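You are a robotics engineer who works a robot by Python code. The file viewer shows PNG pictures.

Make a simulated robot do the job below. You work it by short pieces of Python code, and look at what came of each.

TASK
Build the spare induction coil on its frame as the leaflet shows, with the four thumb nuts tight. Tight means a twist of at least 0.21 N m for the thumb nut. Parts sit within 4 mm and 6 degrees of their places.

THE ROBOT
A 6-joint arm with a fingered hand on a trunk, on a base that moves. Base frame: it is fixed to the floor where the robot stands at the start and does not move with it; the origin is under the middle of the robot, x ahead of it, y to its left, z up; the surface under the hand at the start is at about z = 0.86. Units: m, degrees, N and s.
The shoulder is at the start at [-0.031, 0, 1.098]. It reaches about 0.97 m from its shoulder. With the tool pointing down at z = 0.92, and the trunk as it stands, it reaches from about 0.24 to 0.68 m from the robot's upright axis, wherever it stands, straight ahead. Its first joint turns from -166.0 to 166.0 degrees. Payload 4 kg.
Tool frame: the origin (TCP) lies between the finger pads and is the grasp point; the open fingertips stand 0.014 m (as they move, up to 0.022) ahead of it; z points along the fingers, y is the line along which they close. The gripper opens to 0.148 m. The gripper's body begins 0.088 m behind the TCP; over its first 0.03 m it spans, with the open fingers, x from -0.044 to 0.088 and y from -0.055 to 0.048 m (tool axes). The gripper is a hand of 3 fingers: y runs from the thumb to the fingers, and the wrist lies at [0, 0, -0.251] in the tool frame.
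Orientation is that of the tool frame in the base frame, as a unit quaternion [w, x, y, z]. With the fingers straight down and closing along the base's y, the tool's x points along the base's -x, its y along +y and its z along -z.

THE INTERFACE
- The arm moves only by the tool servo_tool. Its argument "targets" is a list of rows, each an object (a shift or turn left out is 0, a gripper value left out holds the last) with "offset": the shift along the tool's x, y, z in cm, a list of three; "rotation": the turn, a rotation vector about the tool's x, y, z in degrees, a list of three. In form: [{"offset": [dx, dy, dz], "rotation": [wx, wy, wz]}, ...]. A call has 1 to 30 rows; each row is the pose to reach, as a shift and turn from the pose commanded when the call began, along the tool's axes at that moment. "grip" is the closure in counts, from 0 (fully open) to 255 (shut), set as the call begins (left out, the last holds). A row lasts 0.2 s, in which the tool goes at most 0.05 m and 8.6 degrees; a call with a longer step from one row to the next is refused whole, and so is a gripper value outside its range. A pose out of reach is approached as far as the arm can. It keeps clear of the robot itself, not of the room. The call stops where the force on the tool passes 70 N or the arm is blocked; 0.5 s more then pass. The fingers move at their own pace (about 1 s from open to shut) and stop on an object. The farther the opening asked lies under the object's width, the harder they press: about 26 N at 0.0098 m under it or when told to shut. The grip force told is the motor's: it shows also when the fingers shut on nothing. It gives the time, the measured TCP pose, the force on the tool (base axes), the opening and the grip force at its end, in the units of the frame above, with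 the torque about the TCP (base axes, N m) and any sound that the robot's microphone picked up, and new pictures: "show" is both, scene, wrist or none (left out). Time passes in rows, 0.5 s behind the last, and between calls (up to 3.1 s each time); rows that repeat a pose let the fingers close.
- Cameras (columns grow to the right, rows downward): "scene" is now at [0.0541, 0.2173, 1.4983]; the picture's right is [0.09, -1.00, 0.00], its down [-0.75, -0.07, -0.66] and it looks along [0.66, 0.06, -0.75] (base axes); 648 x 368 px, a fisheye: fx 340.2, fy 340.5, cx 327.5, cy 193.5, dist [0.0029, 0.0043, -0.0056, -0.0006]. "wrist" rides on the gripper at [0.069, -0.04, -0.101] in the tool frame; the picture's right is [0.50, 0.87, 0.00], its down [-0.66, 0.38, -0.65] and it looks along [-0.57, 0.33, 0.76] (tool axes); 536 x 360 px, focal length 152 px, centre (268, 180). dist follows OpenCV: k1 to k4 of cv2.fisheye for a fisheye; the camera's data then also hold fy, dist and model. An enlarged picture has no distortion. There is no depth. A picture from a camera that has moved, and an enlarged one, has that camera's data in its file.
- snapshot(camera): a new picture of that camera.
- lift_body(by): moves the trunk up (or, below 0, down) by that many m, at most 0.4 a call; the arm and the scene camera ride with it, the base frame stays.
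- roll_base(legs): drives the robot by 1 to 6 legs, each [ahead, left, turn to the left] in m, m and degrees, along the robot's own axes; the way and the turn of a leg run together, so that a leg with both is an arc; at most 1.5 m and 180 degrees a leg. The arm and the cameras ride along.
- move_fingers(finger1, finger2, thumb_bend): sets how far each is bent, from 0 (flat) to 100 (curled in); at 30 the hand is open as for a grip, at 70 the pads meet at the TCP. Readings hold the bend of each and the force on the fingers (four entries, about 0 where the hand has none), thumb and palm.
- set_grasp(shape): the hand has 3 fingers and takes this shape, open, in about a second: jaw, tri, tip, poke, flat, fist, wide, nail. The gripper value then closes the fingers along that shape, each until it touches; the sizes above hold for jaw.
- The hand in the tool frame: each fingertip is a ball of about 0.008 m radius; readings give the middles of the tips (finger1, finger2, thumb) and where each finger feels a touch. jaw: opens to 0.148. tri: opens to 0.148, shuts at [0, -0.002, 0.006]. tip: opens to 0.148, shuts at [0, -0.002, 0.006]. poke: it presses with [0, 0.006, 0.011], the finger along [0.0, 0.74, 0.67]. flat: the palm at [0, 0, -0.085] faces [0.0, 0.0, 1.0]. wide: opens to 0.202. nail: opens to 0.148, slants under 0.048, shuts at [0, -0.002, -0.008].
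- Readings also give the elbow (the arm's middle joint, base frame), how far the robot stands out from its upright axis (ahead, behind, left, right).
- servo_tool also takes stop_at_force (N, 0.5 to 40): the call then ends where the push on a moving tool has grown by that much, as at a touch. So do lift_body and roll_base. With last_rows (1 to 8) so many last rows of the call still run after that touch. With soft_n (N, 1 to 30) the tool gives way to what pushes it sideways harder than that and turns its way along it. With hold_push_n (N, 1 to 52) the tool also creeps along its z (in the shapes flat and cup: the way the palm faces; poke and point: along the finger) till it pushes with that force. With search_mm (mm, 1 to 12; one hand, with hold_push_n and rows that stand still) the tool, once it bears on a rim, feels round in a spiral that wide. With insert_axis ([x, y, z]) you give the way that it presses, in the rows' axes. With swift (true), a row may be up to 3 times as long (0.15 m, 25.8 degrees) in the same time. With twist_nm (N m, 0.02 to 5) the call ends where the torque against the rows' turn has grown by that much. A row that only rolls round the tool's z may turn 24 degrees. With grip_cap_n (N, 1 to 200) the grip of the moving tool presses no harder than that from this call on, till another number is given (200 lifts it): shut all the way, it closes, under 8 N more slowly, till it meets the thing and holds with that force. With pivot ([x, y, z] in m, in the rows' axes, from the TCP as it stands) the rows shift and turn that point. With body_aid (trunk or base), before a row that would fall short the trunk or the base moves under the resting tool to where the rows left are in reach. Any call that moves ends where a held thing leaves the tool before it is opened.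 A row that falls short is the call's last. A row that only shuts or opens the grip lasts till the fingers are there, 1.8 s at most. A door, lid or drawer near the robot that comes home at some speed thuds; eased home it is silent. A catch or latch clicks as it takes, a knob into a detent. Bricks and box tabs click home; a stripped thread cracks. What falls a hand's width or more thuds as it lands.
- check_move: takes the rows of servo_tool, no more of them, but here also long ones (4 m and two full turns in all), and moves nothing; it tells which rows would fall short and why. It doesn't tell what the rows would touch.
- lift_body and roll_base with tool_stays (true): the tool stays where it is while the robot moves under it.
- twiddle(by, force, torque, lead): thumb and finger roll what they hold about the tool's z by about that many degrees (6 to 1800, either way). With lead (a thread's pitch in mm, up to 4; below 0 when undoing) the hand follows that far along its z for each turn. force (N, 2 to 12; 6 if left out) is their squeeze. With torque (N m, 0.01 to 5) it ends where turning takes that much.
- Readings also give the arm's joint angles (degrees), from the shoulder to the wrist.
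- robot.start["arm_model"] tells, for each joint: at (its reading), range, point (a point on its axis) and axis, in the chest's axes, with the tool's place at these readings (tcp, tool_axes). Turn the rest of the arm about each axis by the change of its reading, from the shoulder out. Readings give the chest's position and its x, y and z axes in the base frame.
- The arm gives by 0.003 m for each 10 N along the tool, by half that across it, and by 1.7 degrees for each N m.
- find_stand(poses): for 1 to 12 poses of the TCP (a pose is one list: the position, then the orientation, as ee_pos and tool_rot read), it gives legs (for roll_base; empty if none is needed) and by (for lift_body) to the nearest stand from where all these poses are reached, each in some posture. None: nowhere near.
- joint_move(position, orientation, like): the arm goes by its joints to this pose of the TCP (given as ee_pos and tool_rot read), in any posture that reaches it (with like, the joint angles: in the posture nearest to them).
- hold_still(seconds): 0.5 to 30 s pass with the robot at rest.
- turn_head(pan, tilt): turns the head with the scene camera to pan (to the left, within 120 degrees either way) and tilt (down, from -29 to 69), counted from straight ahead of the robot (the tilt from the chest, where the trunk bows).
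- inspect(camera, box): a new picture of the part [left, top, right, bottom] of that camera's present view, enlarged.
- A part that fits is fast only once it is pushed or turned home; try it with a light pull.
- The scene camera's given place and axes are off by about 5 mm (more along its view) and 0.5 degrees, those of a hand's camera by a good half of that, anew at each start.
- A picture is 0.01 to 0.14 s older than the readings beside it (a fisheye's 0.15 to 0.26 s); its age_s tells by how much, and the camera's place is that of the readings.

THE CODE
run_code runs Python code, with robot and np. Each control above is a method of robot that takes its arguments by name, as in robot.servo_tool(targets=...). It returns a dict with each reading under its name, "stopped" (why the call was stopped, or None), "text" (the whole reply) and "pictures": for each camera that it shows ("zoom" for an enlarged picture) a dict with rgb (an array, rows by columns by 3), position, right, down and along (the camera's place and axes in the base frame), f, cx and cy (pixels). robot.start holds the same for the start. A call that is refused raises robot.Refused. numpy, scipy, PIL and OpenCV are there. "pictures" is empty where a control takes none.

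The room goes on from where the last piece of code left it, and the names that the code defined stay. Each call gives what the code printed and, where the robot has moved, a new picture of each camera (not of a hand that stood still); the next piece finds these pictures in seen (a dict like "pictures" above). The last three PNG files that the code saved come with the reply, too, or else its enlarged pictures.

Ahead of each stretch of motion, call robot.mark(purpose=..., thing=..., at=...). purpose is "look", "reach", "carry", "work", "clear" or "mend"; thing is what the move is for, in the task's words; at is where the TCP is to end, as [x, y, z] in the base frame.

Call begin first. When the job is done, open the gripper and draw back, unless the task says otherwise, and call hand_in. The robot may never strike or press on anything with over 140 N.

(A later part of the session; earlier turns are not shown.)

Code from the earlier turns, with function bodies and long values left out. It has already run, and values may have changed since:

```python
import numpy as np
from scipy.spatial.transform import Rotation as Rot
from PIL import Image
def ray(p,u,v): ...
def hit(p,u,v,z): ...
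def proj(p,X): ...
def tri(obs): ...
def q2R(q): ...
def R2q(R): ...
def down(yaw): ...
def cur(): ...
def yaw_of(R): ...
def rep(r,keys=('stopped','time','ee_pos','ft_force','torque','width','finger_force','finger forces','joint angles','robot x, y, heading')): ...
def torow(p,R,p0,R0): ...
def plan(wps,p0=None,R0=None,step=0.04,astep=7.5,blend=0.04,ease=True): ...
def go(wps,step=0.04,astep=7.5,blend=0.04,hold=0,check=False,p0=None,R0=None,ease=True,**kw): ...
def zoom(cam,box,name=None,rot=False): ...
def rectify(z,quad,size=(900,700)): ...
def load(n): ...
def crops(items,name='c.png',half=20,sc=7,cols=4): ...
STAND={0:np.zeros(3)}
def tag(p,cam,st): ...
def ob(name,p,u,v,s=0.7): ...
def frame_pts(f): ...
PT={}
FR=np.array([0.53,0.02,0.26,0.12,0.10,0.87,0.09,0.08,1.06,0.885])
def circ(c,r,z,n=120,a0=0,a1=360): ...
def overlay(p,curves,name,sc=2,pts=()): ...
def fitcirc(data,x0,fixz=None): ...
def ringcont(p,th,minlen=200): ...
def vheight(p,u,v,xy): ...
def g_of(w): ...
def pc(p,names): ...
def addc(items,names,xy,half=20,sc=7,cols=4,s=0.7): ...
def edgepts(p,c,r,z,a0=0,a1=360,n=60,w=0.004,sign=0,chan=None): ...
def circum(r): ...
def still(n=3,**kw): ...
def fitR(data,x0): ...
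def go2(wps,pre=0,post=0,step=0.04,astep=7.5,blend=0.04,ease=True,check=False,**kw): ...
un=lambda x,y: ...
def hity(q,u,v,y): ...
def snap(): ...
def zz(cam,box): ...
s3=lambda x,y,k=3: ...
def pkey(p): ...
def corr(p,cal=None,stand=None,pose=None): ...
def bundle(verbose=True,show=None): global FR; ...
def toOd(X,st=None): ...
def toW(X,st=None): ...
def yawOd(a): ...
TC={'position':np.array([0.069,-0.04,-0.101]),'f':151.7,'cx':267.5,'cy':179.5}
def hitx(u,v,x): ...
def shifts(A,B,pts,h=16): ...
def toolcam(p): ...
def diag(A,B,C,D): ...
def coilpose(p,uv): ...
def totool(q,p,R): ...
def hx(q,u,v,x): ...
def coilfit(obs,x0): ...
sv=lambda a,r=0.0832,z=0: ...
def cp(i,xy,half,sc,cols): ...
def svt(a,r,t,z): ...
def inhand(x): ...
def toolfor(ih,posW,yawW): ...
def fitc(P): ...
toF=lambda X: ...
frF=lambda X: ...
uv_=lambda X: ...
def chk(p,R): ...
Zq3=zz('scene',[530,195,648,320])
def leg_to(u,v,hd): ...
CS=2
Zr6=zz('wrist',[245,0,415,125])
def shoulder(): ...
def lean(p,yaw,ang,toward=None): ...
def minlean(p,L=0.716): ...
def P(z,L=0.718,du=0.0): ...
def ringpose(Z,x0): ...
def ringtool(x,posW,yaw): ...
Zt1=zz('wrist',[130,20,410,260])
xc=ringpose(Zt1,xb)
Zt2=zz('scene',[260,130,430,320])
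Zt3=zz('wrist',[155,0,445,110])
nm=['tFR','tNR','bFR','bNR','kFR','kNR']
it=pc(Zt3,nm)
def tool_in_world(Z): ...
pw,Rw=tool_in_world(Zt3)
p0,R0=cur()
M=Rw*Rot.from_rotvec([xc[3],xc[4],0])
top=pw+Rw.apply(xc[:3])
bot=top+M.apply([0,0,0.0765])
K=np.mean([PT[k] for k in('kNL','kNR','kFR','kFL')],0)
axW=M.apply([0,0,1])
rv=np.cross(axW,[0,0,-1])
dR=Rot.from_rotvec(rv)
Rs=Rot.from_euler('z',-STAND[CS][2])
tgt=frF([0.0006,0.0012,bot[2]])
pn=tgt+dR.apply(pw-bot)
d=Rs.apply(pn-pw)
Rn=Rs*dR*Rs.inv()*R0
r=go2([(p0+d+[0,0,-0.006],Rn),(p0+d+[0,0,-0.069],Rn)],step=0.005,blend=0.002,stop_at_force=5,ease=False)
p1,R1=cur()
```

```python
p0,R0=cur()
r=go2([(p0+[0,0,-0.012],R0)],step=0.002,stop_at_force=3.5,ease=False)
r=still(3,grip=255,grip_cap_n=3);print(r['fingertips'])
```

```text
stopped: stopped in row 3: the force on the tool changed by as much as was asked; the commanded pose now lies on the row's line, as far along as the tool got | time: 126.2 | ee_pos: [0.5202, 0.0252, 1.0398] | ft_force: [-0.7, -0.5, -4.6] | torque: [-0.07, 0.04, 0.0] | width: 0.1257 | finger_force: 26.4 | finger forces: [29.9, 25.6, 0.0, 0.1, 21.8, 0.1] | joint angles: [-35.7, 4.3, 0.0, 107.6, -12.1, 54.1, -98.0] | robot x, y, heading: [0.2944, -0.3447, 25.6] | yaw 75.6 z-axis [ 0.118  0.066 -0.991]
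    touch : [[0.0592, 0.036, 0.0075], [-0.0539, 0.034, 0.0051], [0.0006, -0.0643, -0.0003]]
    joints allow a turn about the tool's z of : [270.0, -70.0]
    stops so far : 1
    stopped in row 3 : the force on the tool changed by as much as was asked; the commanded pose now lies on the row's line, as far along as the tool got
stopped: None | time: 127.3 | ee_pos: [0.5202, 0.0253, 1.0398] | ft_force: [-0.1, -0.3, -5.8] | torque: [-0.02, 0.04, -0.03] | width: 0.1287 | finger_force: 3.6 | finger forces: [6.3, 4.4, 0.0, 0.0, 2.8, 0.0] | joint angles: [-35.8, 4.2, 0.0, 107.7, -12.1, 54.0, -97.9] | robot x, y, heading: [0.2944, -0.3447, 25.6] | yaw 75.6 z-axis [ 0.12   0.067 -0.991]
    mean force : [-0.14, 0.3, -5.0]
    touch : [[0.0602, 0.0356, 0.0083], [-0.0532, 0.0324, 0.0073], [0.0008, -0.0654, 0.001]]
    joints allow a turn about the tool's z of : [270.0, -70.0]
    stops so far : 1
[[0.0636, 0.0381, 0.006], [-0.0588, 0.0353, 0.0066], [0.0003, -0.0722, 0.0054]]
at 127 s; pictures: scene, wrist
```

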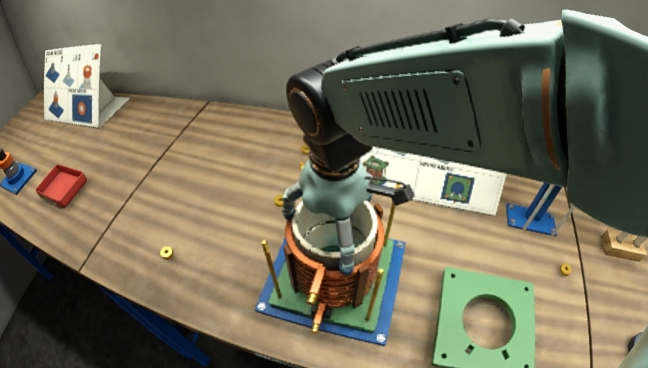

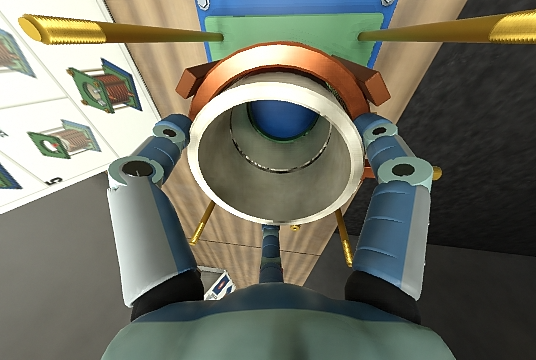

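```python
r=still(3,grip=255,grip_cap_n=1);print(r['fingertips'])
Zu2=zz('wrist',[130,20,410,260])
```

```text
stopped: None | time: 128.3 | ee_pos: [0.5196, 0.0236, 1.0413] | ft_force: [-1.0, 0.8, -1.7] | torque: [0.02, 0.03, 0.06] | width: 0.1292 | finger_force: 1.1 | finger forces: [1.4, 0.9, 0.0, 0.0, 1.1, 0.1] | joint angles: [-35.8, 4.1, 0.0, 107.6, -12.2, 54.1, -97.9] | robot x, y, heading: [0.2944, -0.3447, 25.6] | yaw 75.6 z-axis [ 0.12   0.067 -0.991]
    mean force : [-0.16, -0.05, -2.96]
    touch : [[0.0584, 0.0335, 0.0067], [-0.0535, 0.0337, 0.0058], [0.0003, -0.0669, 0.0046]]
    joints allow a turn about the tool's z of : [270.0, -70.0]
    stops so far : 1
[[0.0636, 0.0381, 0.006], [-0.0598, 0.0354, 0.0056], [0.0005, -0.0747, 0.0063]]
at 128 s; pictures: scene, wrist, 215_zoom.png
```

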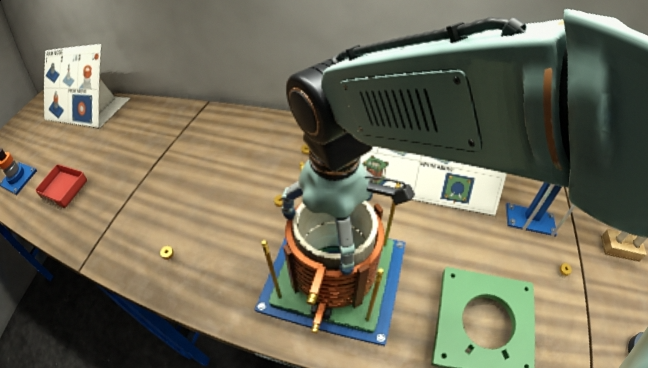

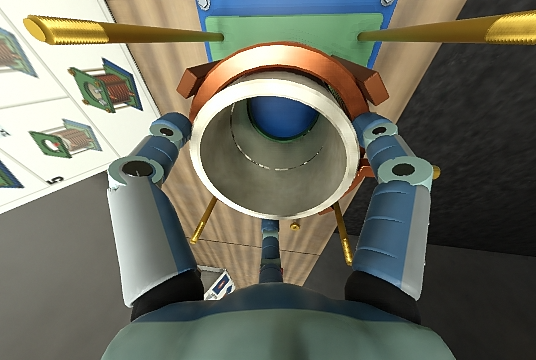

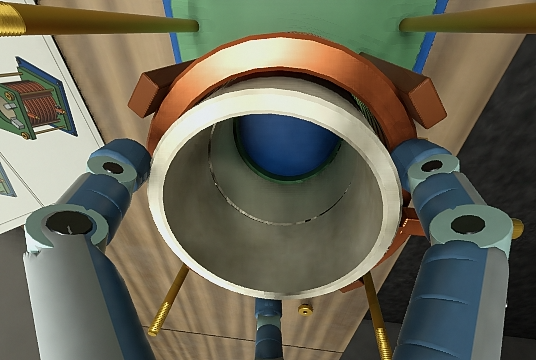

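```python
Zv1=zz('scene',[425,255,550,368])
Image.fromarray(np.clip(255*(np.array(Zv1['rgb'])/255.)**0.8,0,255).astype(np.uint8)).resize((1296,1296),Image.BICUBIC).save('a.png')
Image.fromarray(np.clip(255*(np.array(Zr6['rgb'])/255.)**0.8,0,255).astype(np.uint8)).resize((1608,1080),Image.BICUBIC).save('b.png')
Image.fromarray(np.clip(255*(np.array(Zq3['rgb'])/255.)**0.6,0,255).astype(np.uint8)).crop((40,180,450,470)).resize((1640,1160),Image.BICUBIC).save('c.png')
```

```text
at 128 s; pictures: a.png, b.png, c.png
```

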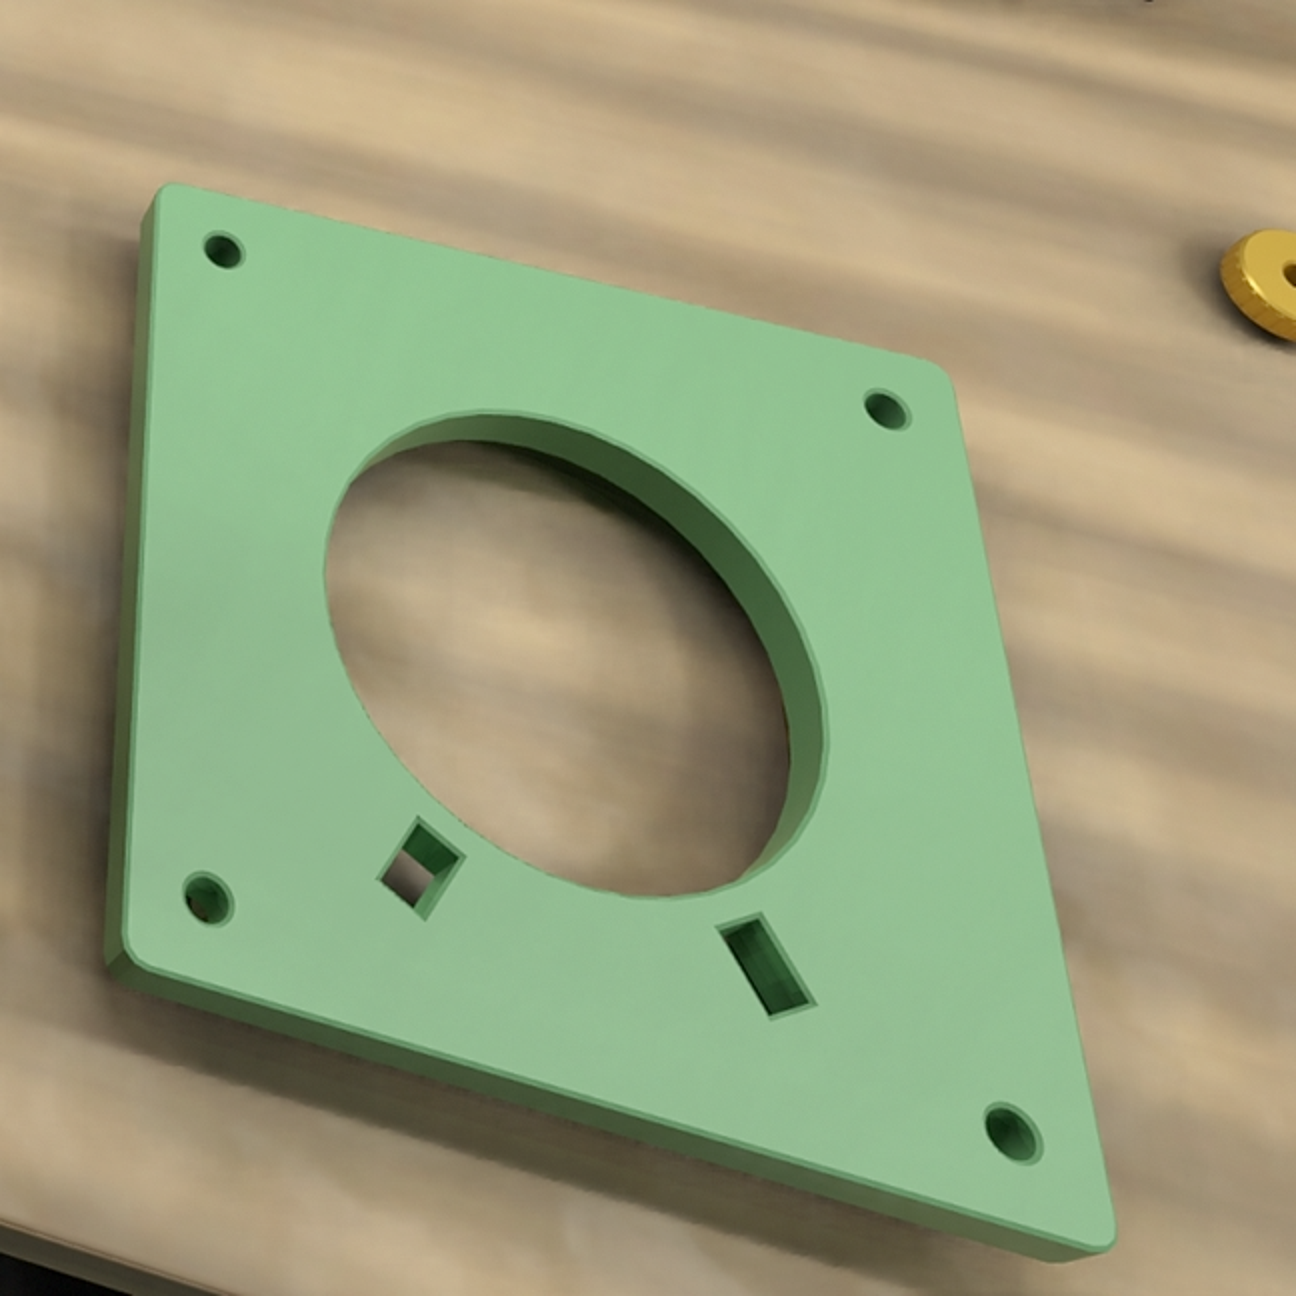

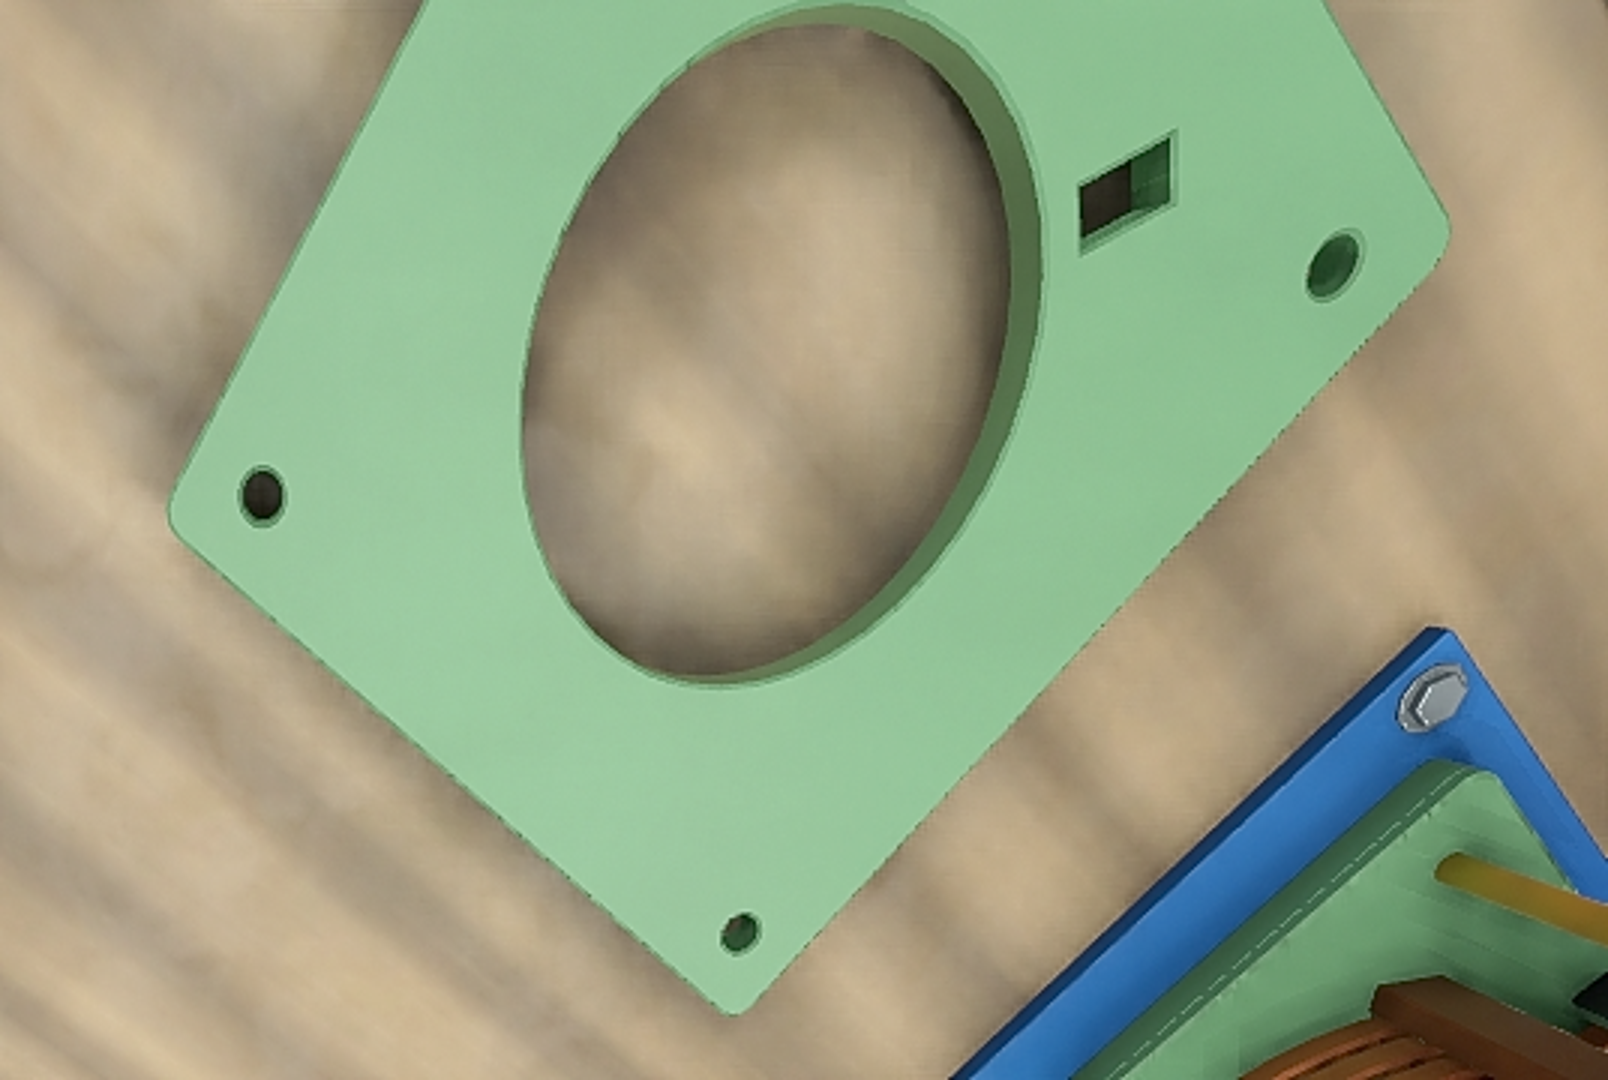

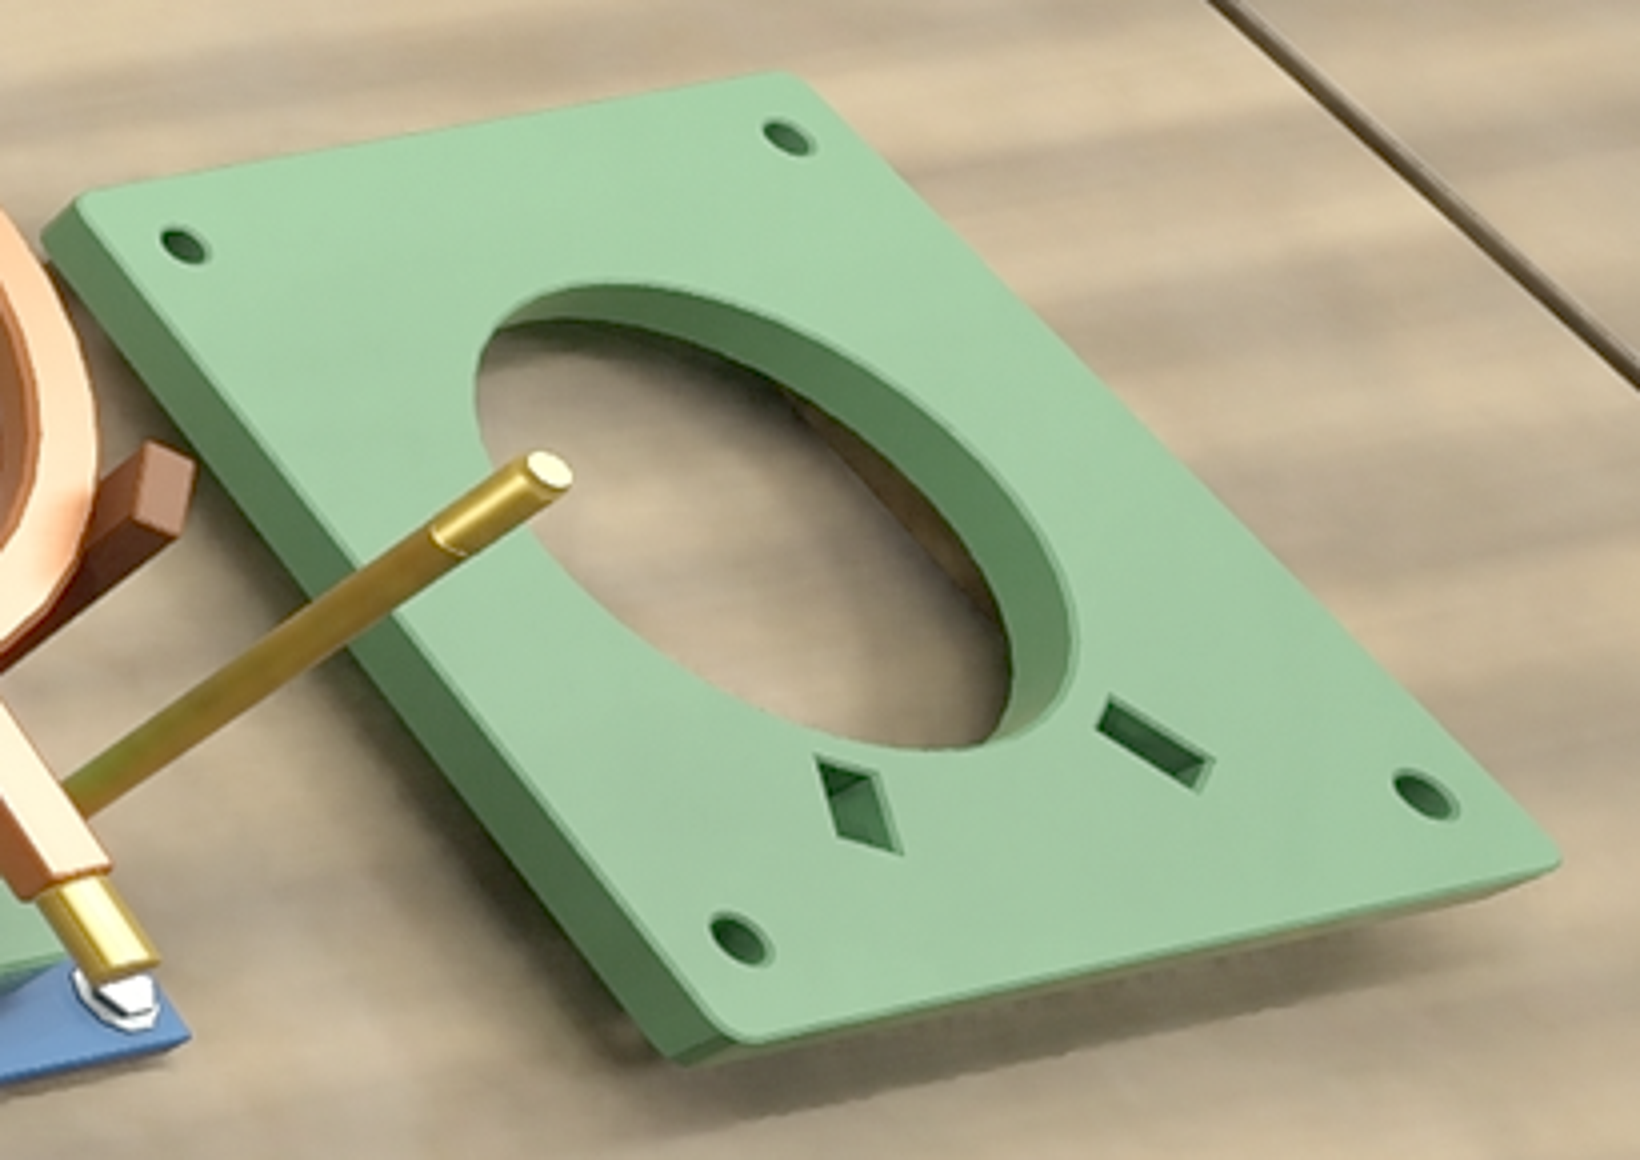

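```python
for n,a in[('hFL',(224,249)),('hFR',(888,409)),('hNL',(209,898)),('hNR',(1014,1133))]: ob(n,Zv1,*s3(*a,2),0.7)
for n,a in[('hFR',(262,496)),('hFL',(741,933)),('hNL',(1335,265))]: ob(n,Zr6,*s3(*a),0.7)
for n,a in[('hFL',(184,246)),('hFR',(789,137)),('hNL',(742,939)),('hNR',(1426,795))]: u,v=s3(*a,4);ob(n,Zq3,u+40,v+180,0.7)
bundle(verbose=False);RF=Rot.from_euler('z',FR[2]);CF=np.r_[FR[:2],0]
HP=np.array([PT[k] for k in('hFL','hFR','hNR','hNL')]);PC=HP.mean(0);print(HP,PC,uv_(PC),np.linalg.norm(HP-PC,axis=1)/2**.5)
PY=np.mean(np.degrees(np.arctan2(*(HP-PC)[:,[1,0]].T))-np.array([45,-45,-135,135]));print('yaw',PY)
RP=Rot.from_euler('z',PY,degrees=True);toP=lambda X:RP.inv().apply(np.array(X)-PC).round(4)
q=corr(Zv1)
print('edges',[toP(hit(q,*s3(*a,2),PC[2])) for a in[(143,600),(560,272),(1020,720),(600,1092)]])
print('hole',[np.linalg.norm(toP(hit(q,*s3(*a,2),PC[2]))[:2]).round(4) for a in[(500,413),(825,740),(326,580),(660,896)]])
SL=np.array([toP(hit(q,*s3(*a,2),PC[2])) for a in[(418,814),(467,856),(426,922),(376,879)]]);SR=np.array([toP(hit(q,*s3(*a,2),PC[2])) for a in[(715,926),(764,911),(818,1005),(772,1021)]])
for S in(SL,SR): print(S,S.mean(0),np.hypot(*S.mean(0)[:2]),np.degrees(np.arctan2(S.mean(0)[1],S.mean(0)[0])),np.linalg.norm(S[0]-S[1]),np.linalg.norm(S[1]-S[2]))
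ql=totool(q,PC,RP);print('thickness',hx(ql,*s3(600,1126,2),-0.1))
q=corr(Zq3);print('batten foot',[toP(hit(q,s3(*a,4)[0]+40,s3(*a,4)[1]+180,0.864)) for a in[(790,400),(985,615)]])
print('small hole dia',np.linalg.norm(hit(corr(Zr6),*s3(243,496),PC[2])-hit(corr(Zr6),*s3(282,496),PC[2])))
```

```text
[[ 0.619  -0.1818  0.896 ]
 [ 0.6631 -0.3399  0.8964]
 [ 0.5054 -0.3842  0.8959]
 [ 0.4613 -0.2261  0.8961]] [ 0.5622 -0.283   0.8961] [ 0.4655 -0.4236  0.8961] [0.082  0.0819 0.082  0.0819]
yaw 15.64435987348991
edges [array([-0.0188,  0.099 ,  0.    ]), array([ 0.0994, -0.0042,  0.    ]), array([ 0.0086, -0.0995,  0.    ]), array([-0.0978,  0.0011,  0.    ])]
hole [np.float64(0.0556), np.float64(0.0558), np.float64(0.0563), np.float64(0.0561)]
[[-0.051   0.0365  0.    ]
 [-0.0572  0.0261  0.    ]
 [-0.0737  0.0355  0.    ]
 [-0.0677  0.046   0.    ]] [-0.0624  0.036   0.    ] 0.07205248521043532 150.0011409686512 0.012107848694132247 0.018989734068701435
[[-0.0572 -0.026   0.    ]
 [-0.051  -0.0368  0.    ]
 [-0.0676 -0.0458  0.    ]
 [-0.0736 -0.0358  0.    ]] [-0.0623 -0.0361  0.    ] 0.0720467383022993 -149.92960602658093 0.01245311206084648 0.01888279640307547
thickness [-0.1    -0.0048 -0.0155]
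batten foot [array([ 0.0318, -0.0622, -0.0321]), array([-0.0231, -0.0618, -0.0321])]
small hole dia 0.009073586165179311
at 128 s; pictures: none, as the robot has not moved
```

```python
p0,R0=cur()
robot.mark(purpose='clear',thing='upper liner ring',at=[float(p0[0]),float(p0[1]),1.12])
r=go2([(p0+[0,0,0.03],R0),([p0[0]-0.003,p0[1]-0.005,1.12],down(75.4))],pre=1,grip=10,grip_cap_n=200,step=0.025,blend=0.01)
Zw1=zz('wrist',[130,0,410,200]);Zw2=zz('scene',[250,155,420,335])
Image.fromarray(np.array(Zw1['rgb'],np.uint8)).resize((1608,1080),Image.BICUBIC).save('a.png')
Image.fromarray(np.array(Zw2['rgb'],np.uint8)).resize((1296,1296),Image.BICUBIC).save('b.png')
```

```text
stopped: None | time: 131.1 | ee_pos: [0.516, 0.0194, 1.1184] | ft_force: [0.8, -0.1, 0.5] | torque: [0.0, 0.02, 0.01] | width: 0.1409 | finger_force: 0.1 | finger forces: [0.0, 0.0, 0.1, 0.0, 0.0, 0.0] | joint angles: [-34.4, 4.0, 0.0, 93.7, -5.8, 74.2, -104.2] | robot x, y, heading: [0.2944, -0.3447, 25.6] | yaw 75.5 z-axis [ 0.  0. -1.]
    joints allow a turn about the tool's z of : [270.0, -60.0]
    stops so far : 1
at 131 s; pictures: scene, wrist, a.png, b.png
```

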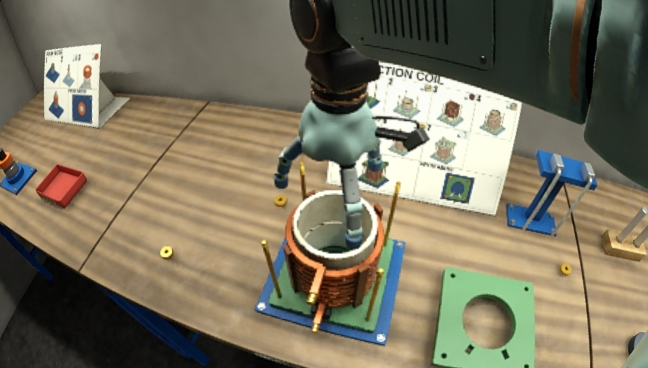

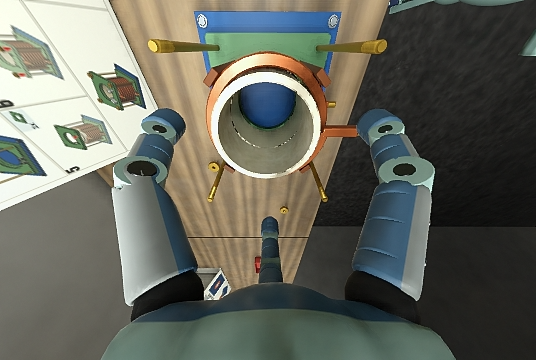

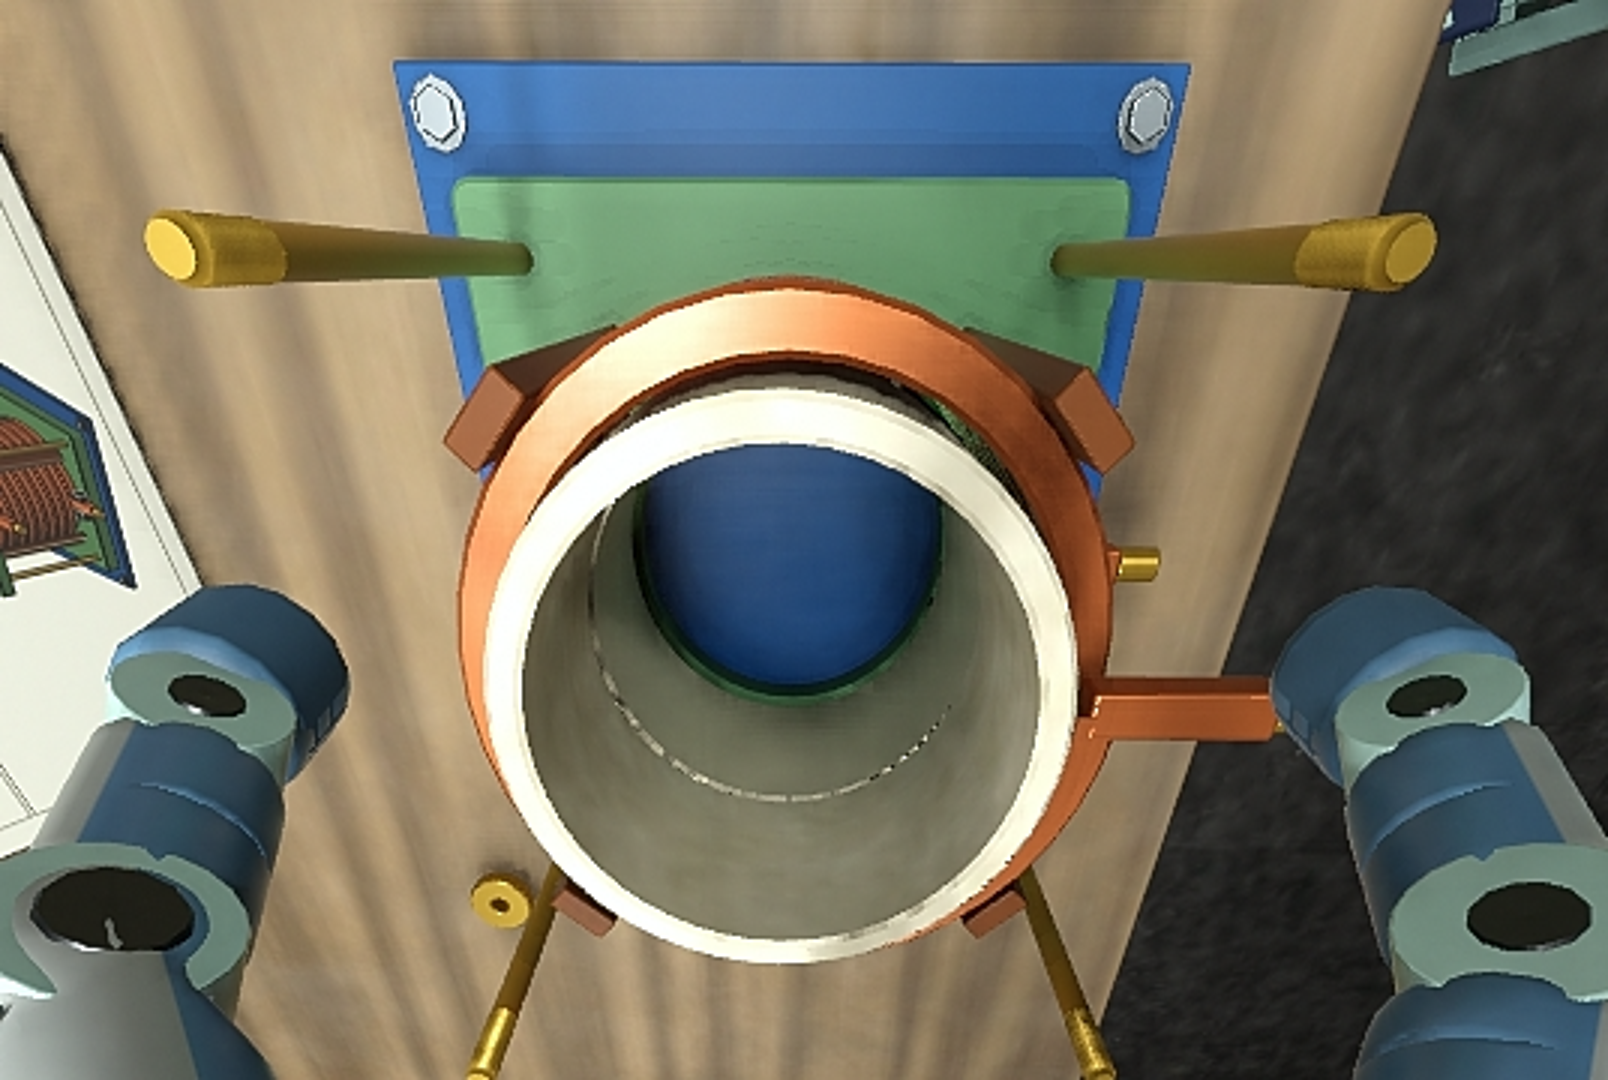

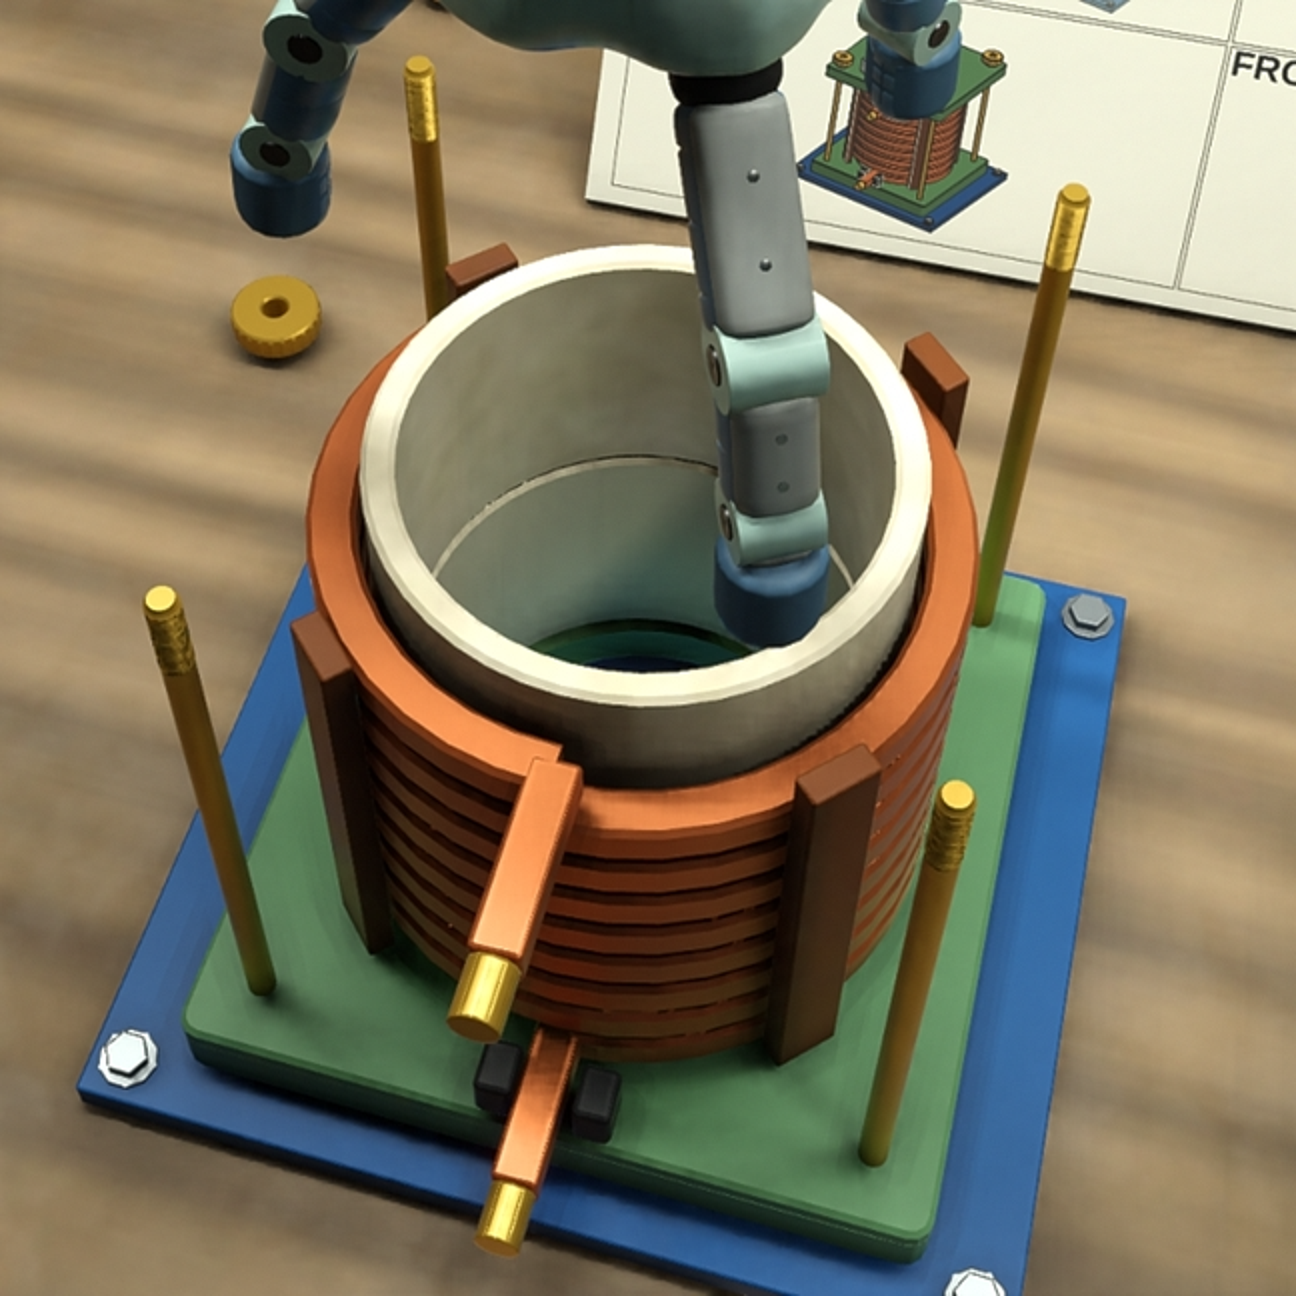

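```python
for n,a in[('tFR',(169,249)),('tNR',(1411,252)),('bFR',(434,112)),('bNR',(1149,114)),('n2',(499,905)),('kFR',diag((493,366),(525,397),(475,472),(444,442))),('kNR',diag((1088,369),(1135,445),(1105,473),(1054,398)))]: ob(n,Zw1,*s3(*a))
for n,a in[('tFL',(418,65)),('tFR',(1074,193)),('tNL',(162,598)),('tNR',(957,795)),('bNL',(127,1052)),('bFR',(1088,612)),('n2',(275,307)),('kNL',(323,646)),('kNR',(838,775))]: ob(n,Zw2,*s3(*a,2))
bundle(show=['kNR','kNL']);RF=Rot.from_euler('z',FR[2]);CF=np.r_[FR[:2],0]
x=np.r_[FR[:2],1.043]
for i in range(3):
    x,e=fitR([(Zw1,edgepts(Zw1,x,0.0575,x[2],sign=1,w=0.004),0.0575,0),(Zw2,edgepts(Zw2,x,0.0575,x[2],sign=1,w=0.004),0.0575,0)],x)
print('ring 2 top',toF(x),e);R2TOP=x
overlay(Zw1,[circ(x,0.0655,x[2]),circ(x,0.0575,x[2]),circ(x,0.0575,x[2]-0.077),circ(FR,0.0575,0.888)],'a.png',sc=3)
pw,Rw=tool_in_world(Zw1);p0,R0=cur();print('pose error',pw-toW(p0))
print('camera in tool',R0.inv().apply(Zw1['position']-p0),R0.inv().apply(Zw1['along']))
q=corr(Zw1);print('rod dia',np.linalg.norm(hit(q,*s3(280,222),1.06)-hit(q,*s3(280,283),1.06)))
```

```text
cal {'scene': (array([ 0.08, -0.5 , -0.11]), array([ 3.3,  3.9, -2.2])), 'wrist': (array([ 0.04,  0.12, -0.03]), array([-2. ,  0.6, -1.9]))}
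frame [0.5173 0.0264 0.2734 0.1039 0.1141 0.8777 0.082  0.0819 1.0767 0.8935] 15.66
stands {0: (array([0., 0.]), np.float64(0.0)), 1: (array([-0.0001, -0.0028]), np.float64(0.15)), 2: (array([-0.0019,  0.0041]), np.float64(0.21))}
kNL [0.4447 0.0682 1.0331] [0.0005 0.0006 0.0019]
kNR [ 0.4764 -0.0448  1.0322] [0.0006 0.0006 0.0019]
rms 0.49 [(25, 'tNL', array([-2.9,  1.1])), (81, 'n2', array([1. , 2.7]))]
ring 2 top [0.0022 0.0015 1.0461] 0.220022969060419
pose error [ 0.0031 -0.001  -0.0006]
camera in tool [ 0.0687 -0.0406 -0.1007] [-0.5662  0.3252  0.7574]
rod dia 0.007314422443052058
at 131 s; pictures: a.png
```

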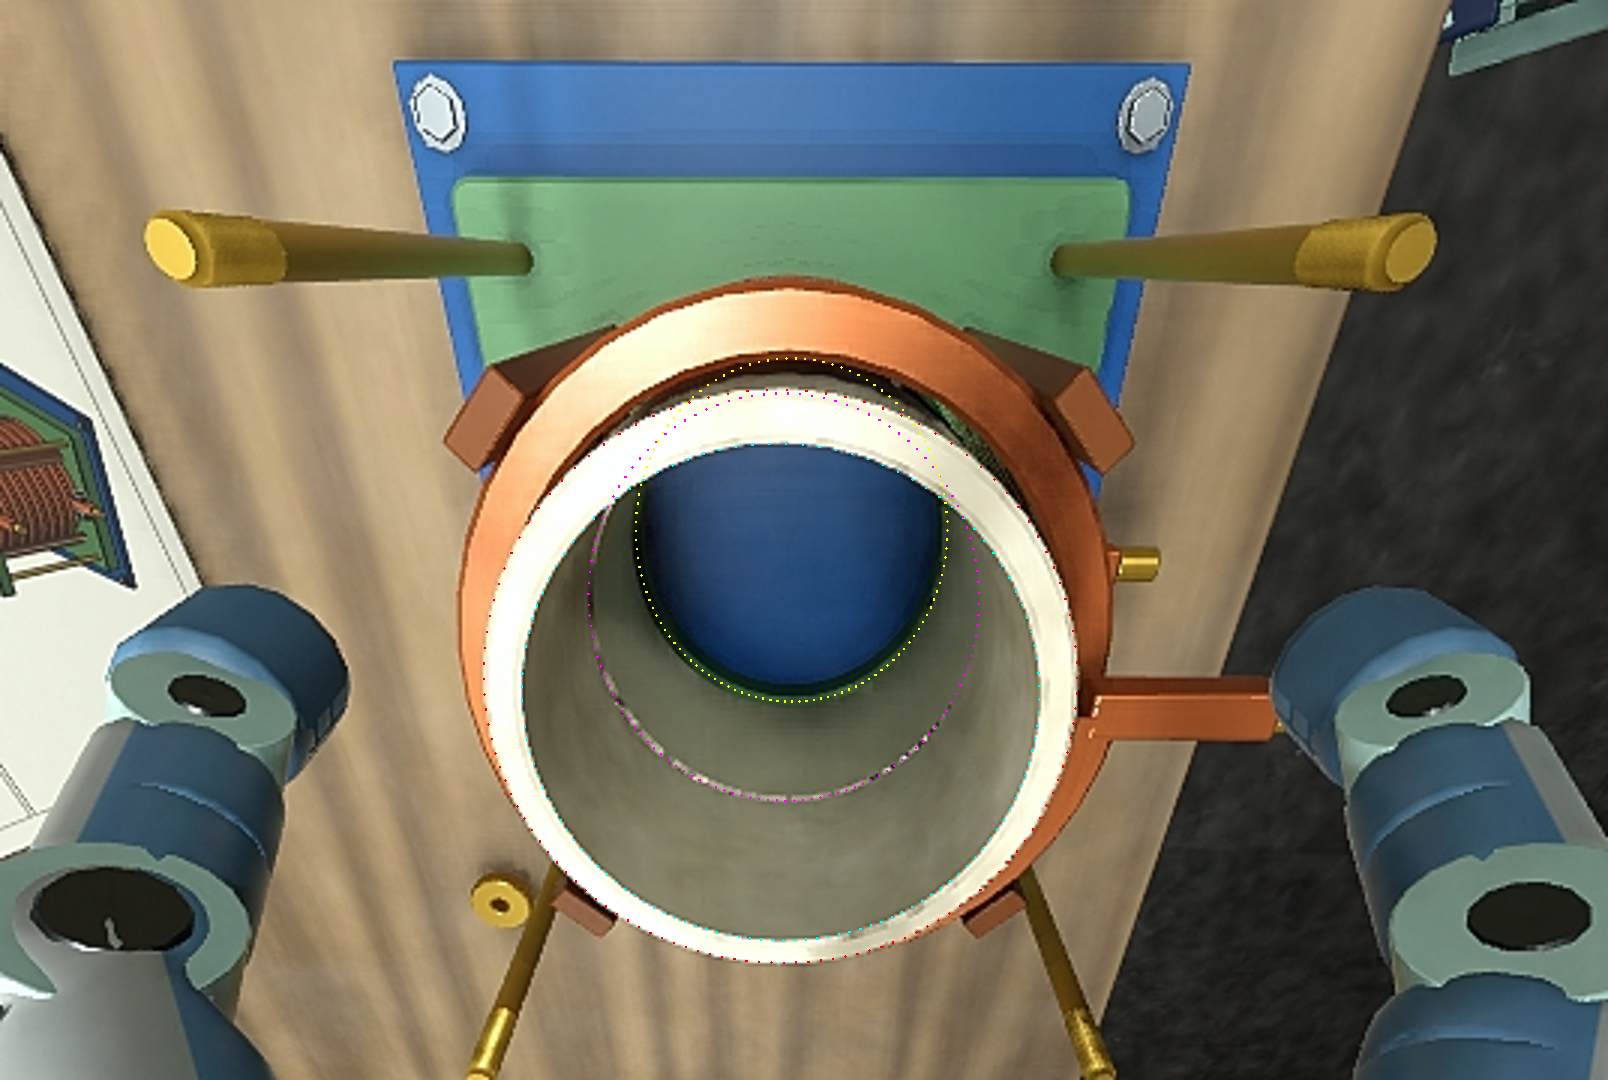

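```python
import inspect as _ins
S=robot.snapshot(camera='scene')
from PIL import Image
Image.fromarray(S['pictures']['scene']['rgb']).resize((1296,736),Image.LANCZOS).save('a.png')
print(S['text'])
```

```text
taken
at 131 s; pictures: a.png
```

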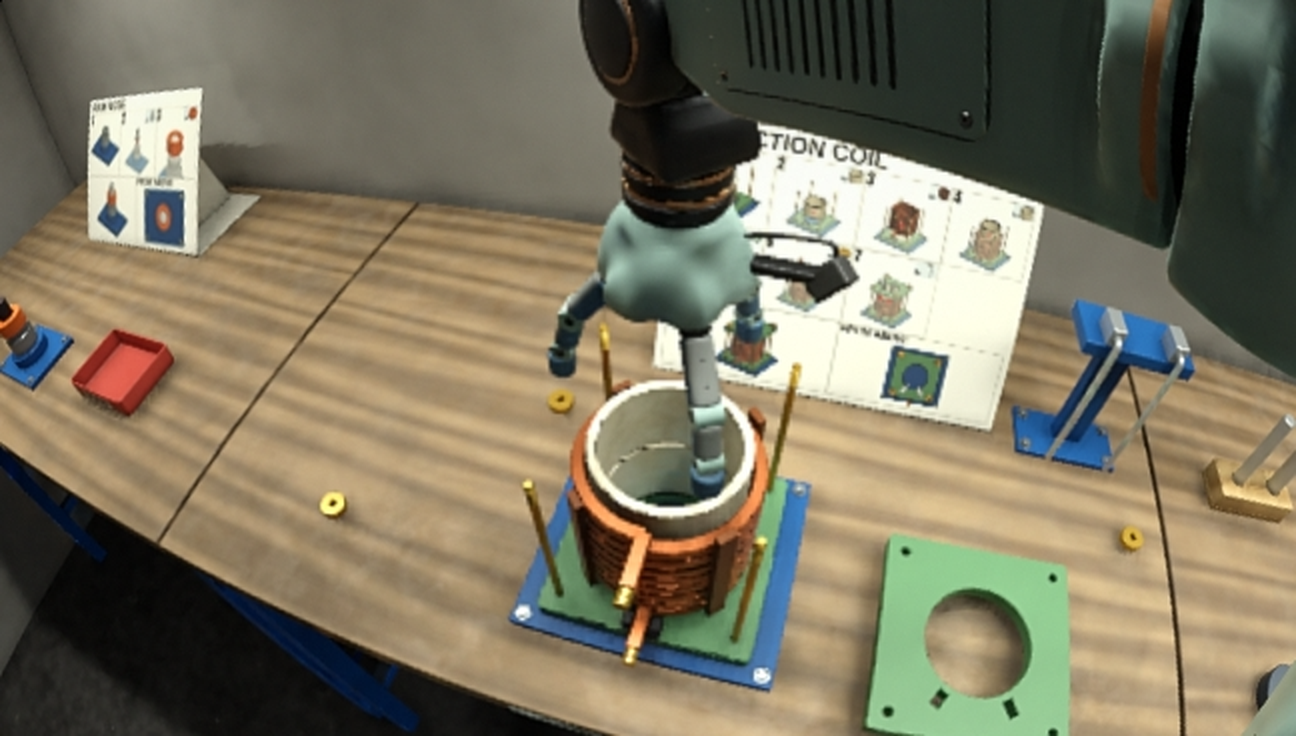

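```python
W=robot.snapshot(camera='wrist')
Wf=tag(W['pictures']['wrist'],'wrist',CS)
p,R=cur()
print(p,R.as_quat())
print('cam in tool',R.inv().apply(np.array(Wf['position'])-p))
Image.fromarray(Wf['rgb']).resize((1072,720),Image.LANCZOS).save('a.png')
q=corr(Wf)
for n in ['tFL','tFR','tNL','tNR','bFL','bFR','bNL','bNR']: print(n,proj(q,PT[n]).round(1))
```

```text
[0.516  0.0194 1.1184] [-0.6119  0.7909  0.      0.    ]
cam in tool [ 0.0687 -0.0406 -0.1007]
tFL [[209.2 199.8]]
tFR [[152.   45.8]]
tNL [[324.9 200. ]]
tNR [[382.   46.3]]
bFL [[226.5 149.4]]
bFR [[201.2  20.3]]
bNL [[308.  149.5]]
bNR [[333.6  20.7]]
at 131 s; pictures: a.png
```

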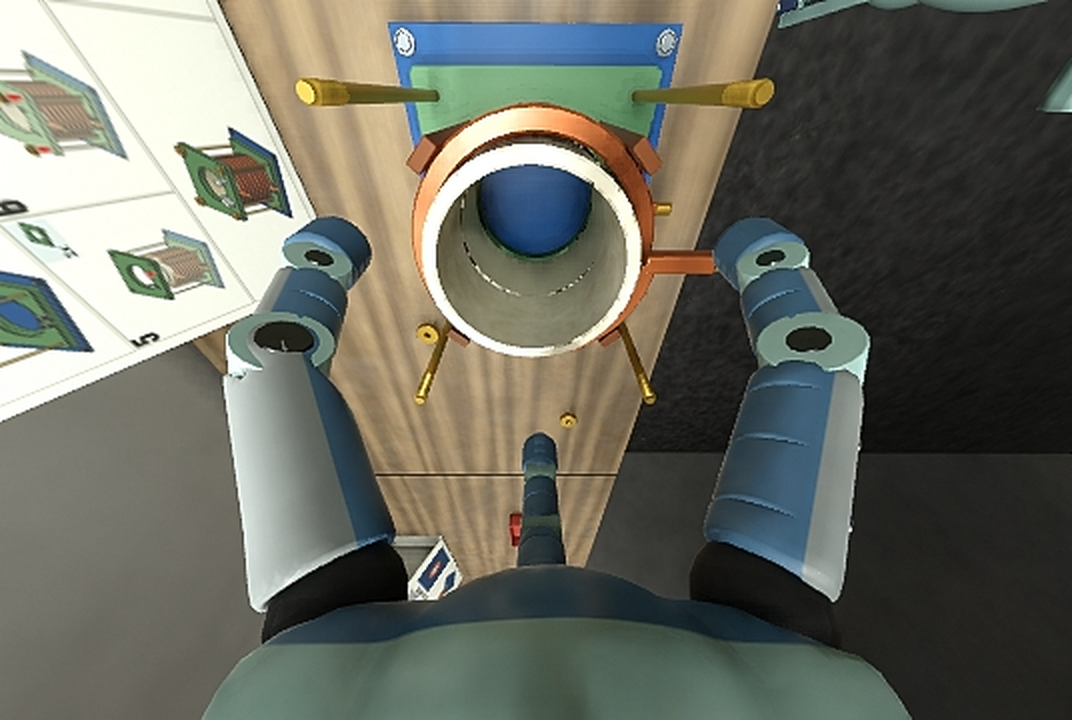

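```python
TC['position']=np.array([0.0687,-0.0405,-0.1008])
Zt1=zz('wrist',[130,10,270,104]); Zt2=zz('wrist',[270,10,410,104]); Zt3=zz('wrist',[190,130,345,234])
items=pc(Zt1,['tFR','bFR'])+pc(Zt2,['tNR','bNR'])+pc(Zt3,['tFL','tNL'])
print([(round(a[1],1),round(a[2],1)) for a in items],Zt1['rgb'].shape,Zt1['f'])
crops(items,'c.png',half=50,sc=3,cols=3)
```

```text
[(np.float64(85.4), np.float64(138.3)), (np.float64(273.8), np.float64(40.8)), (np.float64(430.2), np.float64(140.5)), (np.float64(244.9), np.float64(42.1)), (np.float64(67.5), np.float64(242.7)), (np.float64(467.7), np.float64(243.4))] (360, 536, 3) 580.9
at 131 s; pictures: c.png
```

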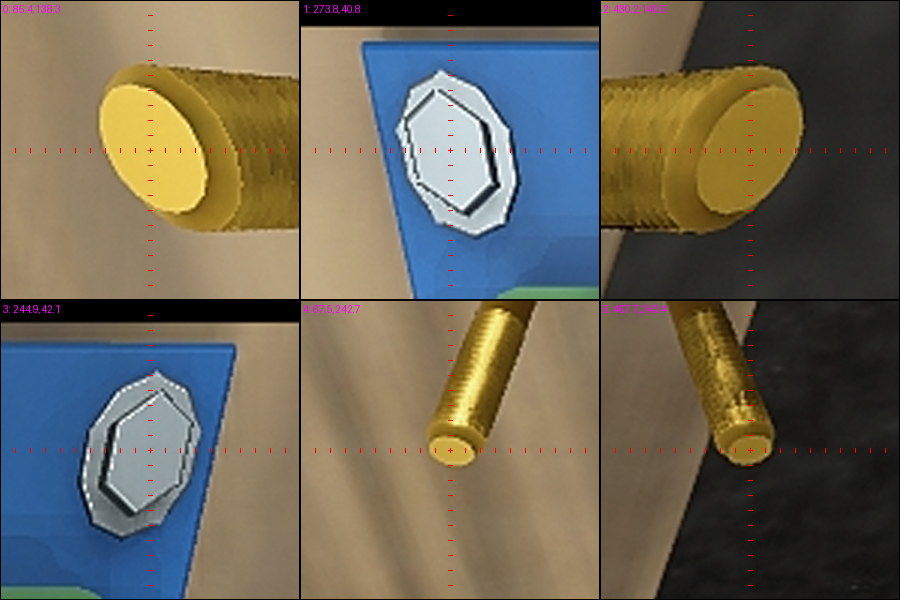

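```python
addc(items,['tFR','bFR','tNR','bNR','tFL','tNL'],[(153,149),(450,151),(749,149),(150,451),(453,451),(751,450)],half=50,sc=3,cols=3)
bundle(show=['hFL','hFR','hNL','hNR'])
PCw=np.mean([PT[n] for n in ['hFL','hFR','hNL','hNR']],0);print(PCw,PC)
Rg=down(yawOd(75.64))
ty=Rg.apply([0,1,0])
G=toOd(PC)+0.012*ty; G[2]=0.890
print(G)
p,R=cur()
mid=p+(G-p)*0.62; mid[2]=p[2]
wps=[(mid,Rg),(np.r_[G[:2],1.0],Rg),(np.r_[G[:2],0.945],Rg)]
r=go2(wps,check=True)
```

```text
cal {'scene': (array([ 0.07, -0.5 , -0.11]), array([ 3.3,  3.8, -2.2])), 'wrist': (array([ 0.05,  0.12, -0.03]), array([-2. ,  0.7, -1.9]))}
frame [0.5173 0.0264 0.2734 0.1039 0.1141 0.8778 0.082  0.0819 1.0768 0.8936] 15.67
stands {0: (array([0., 0.]), np.float64(0.0)), 1: (array([-0.0001, -0.0028]), np.float64(0.15)), 2: (array([-0.0019,  0.0041]), np.float64(0.21))}
hFL [ 0.6192 -0.1818  0.8967] [0.0008 0.0008 0.002 ]
hFR [ 0.6634 -0.3398  0.897 ] [0.001 0.001 0.002]
hNL [ 0.4615 -0.2262  0.8969] [0.0008 0.0008 0.002 ]
hNR [ 0.5058 -0.3842  0.8966] [0.0011 0.0013 0.0024]
rms 0.49 [(25, 'tNL', array([-2.8,  1.1])), (81, 'n2', array([1. , 2.7]))]
[ 0.5625 -0.283   0.8968] [ 0.5622 -0.283   0.8961]
[ 0.5514 -0.2861  0.89  ]
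12 every row is in reach
fingertips at the last pose, as now bent (base frame): [[0.497, -0.342, 0.94], [0.532, -0.209, 0.939], [0.63, -0.305, 0.939]]
at 131 s; pictures: scene, wrist
```

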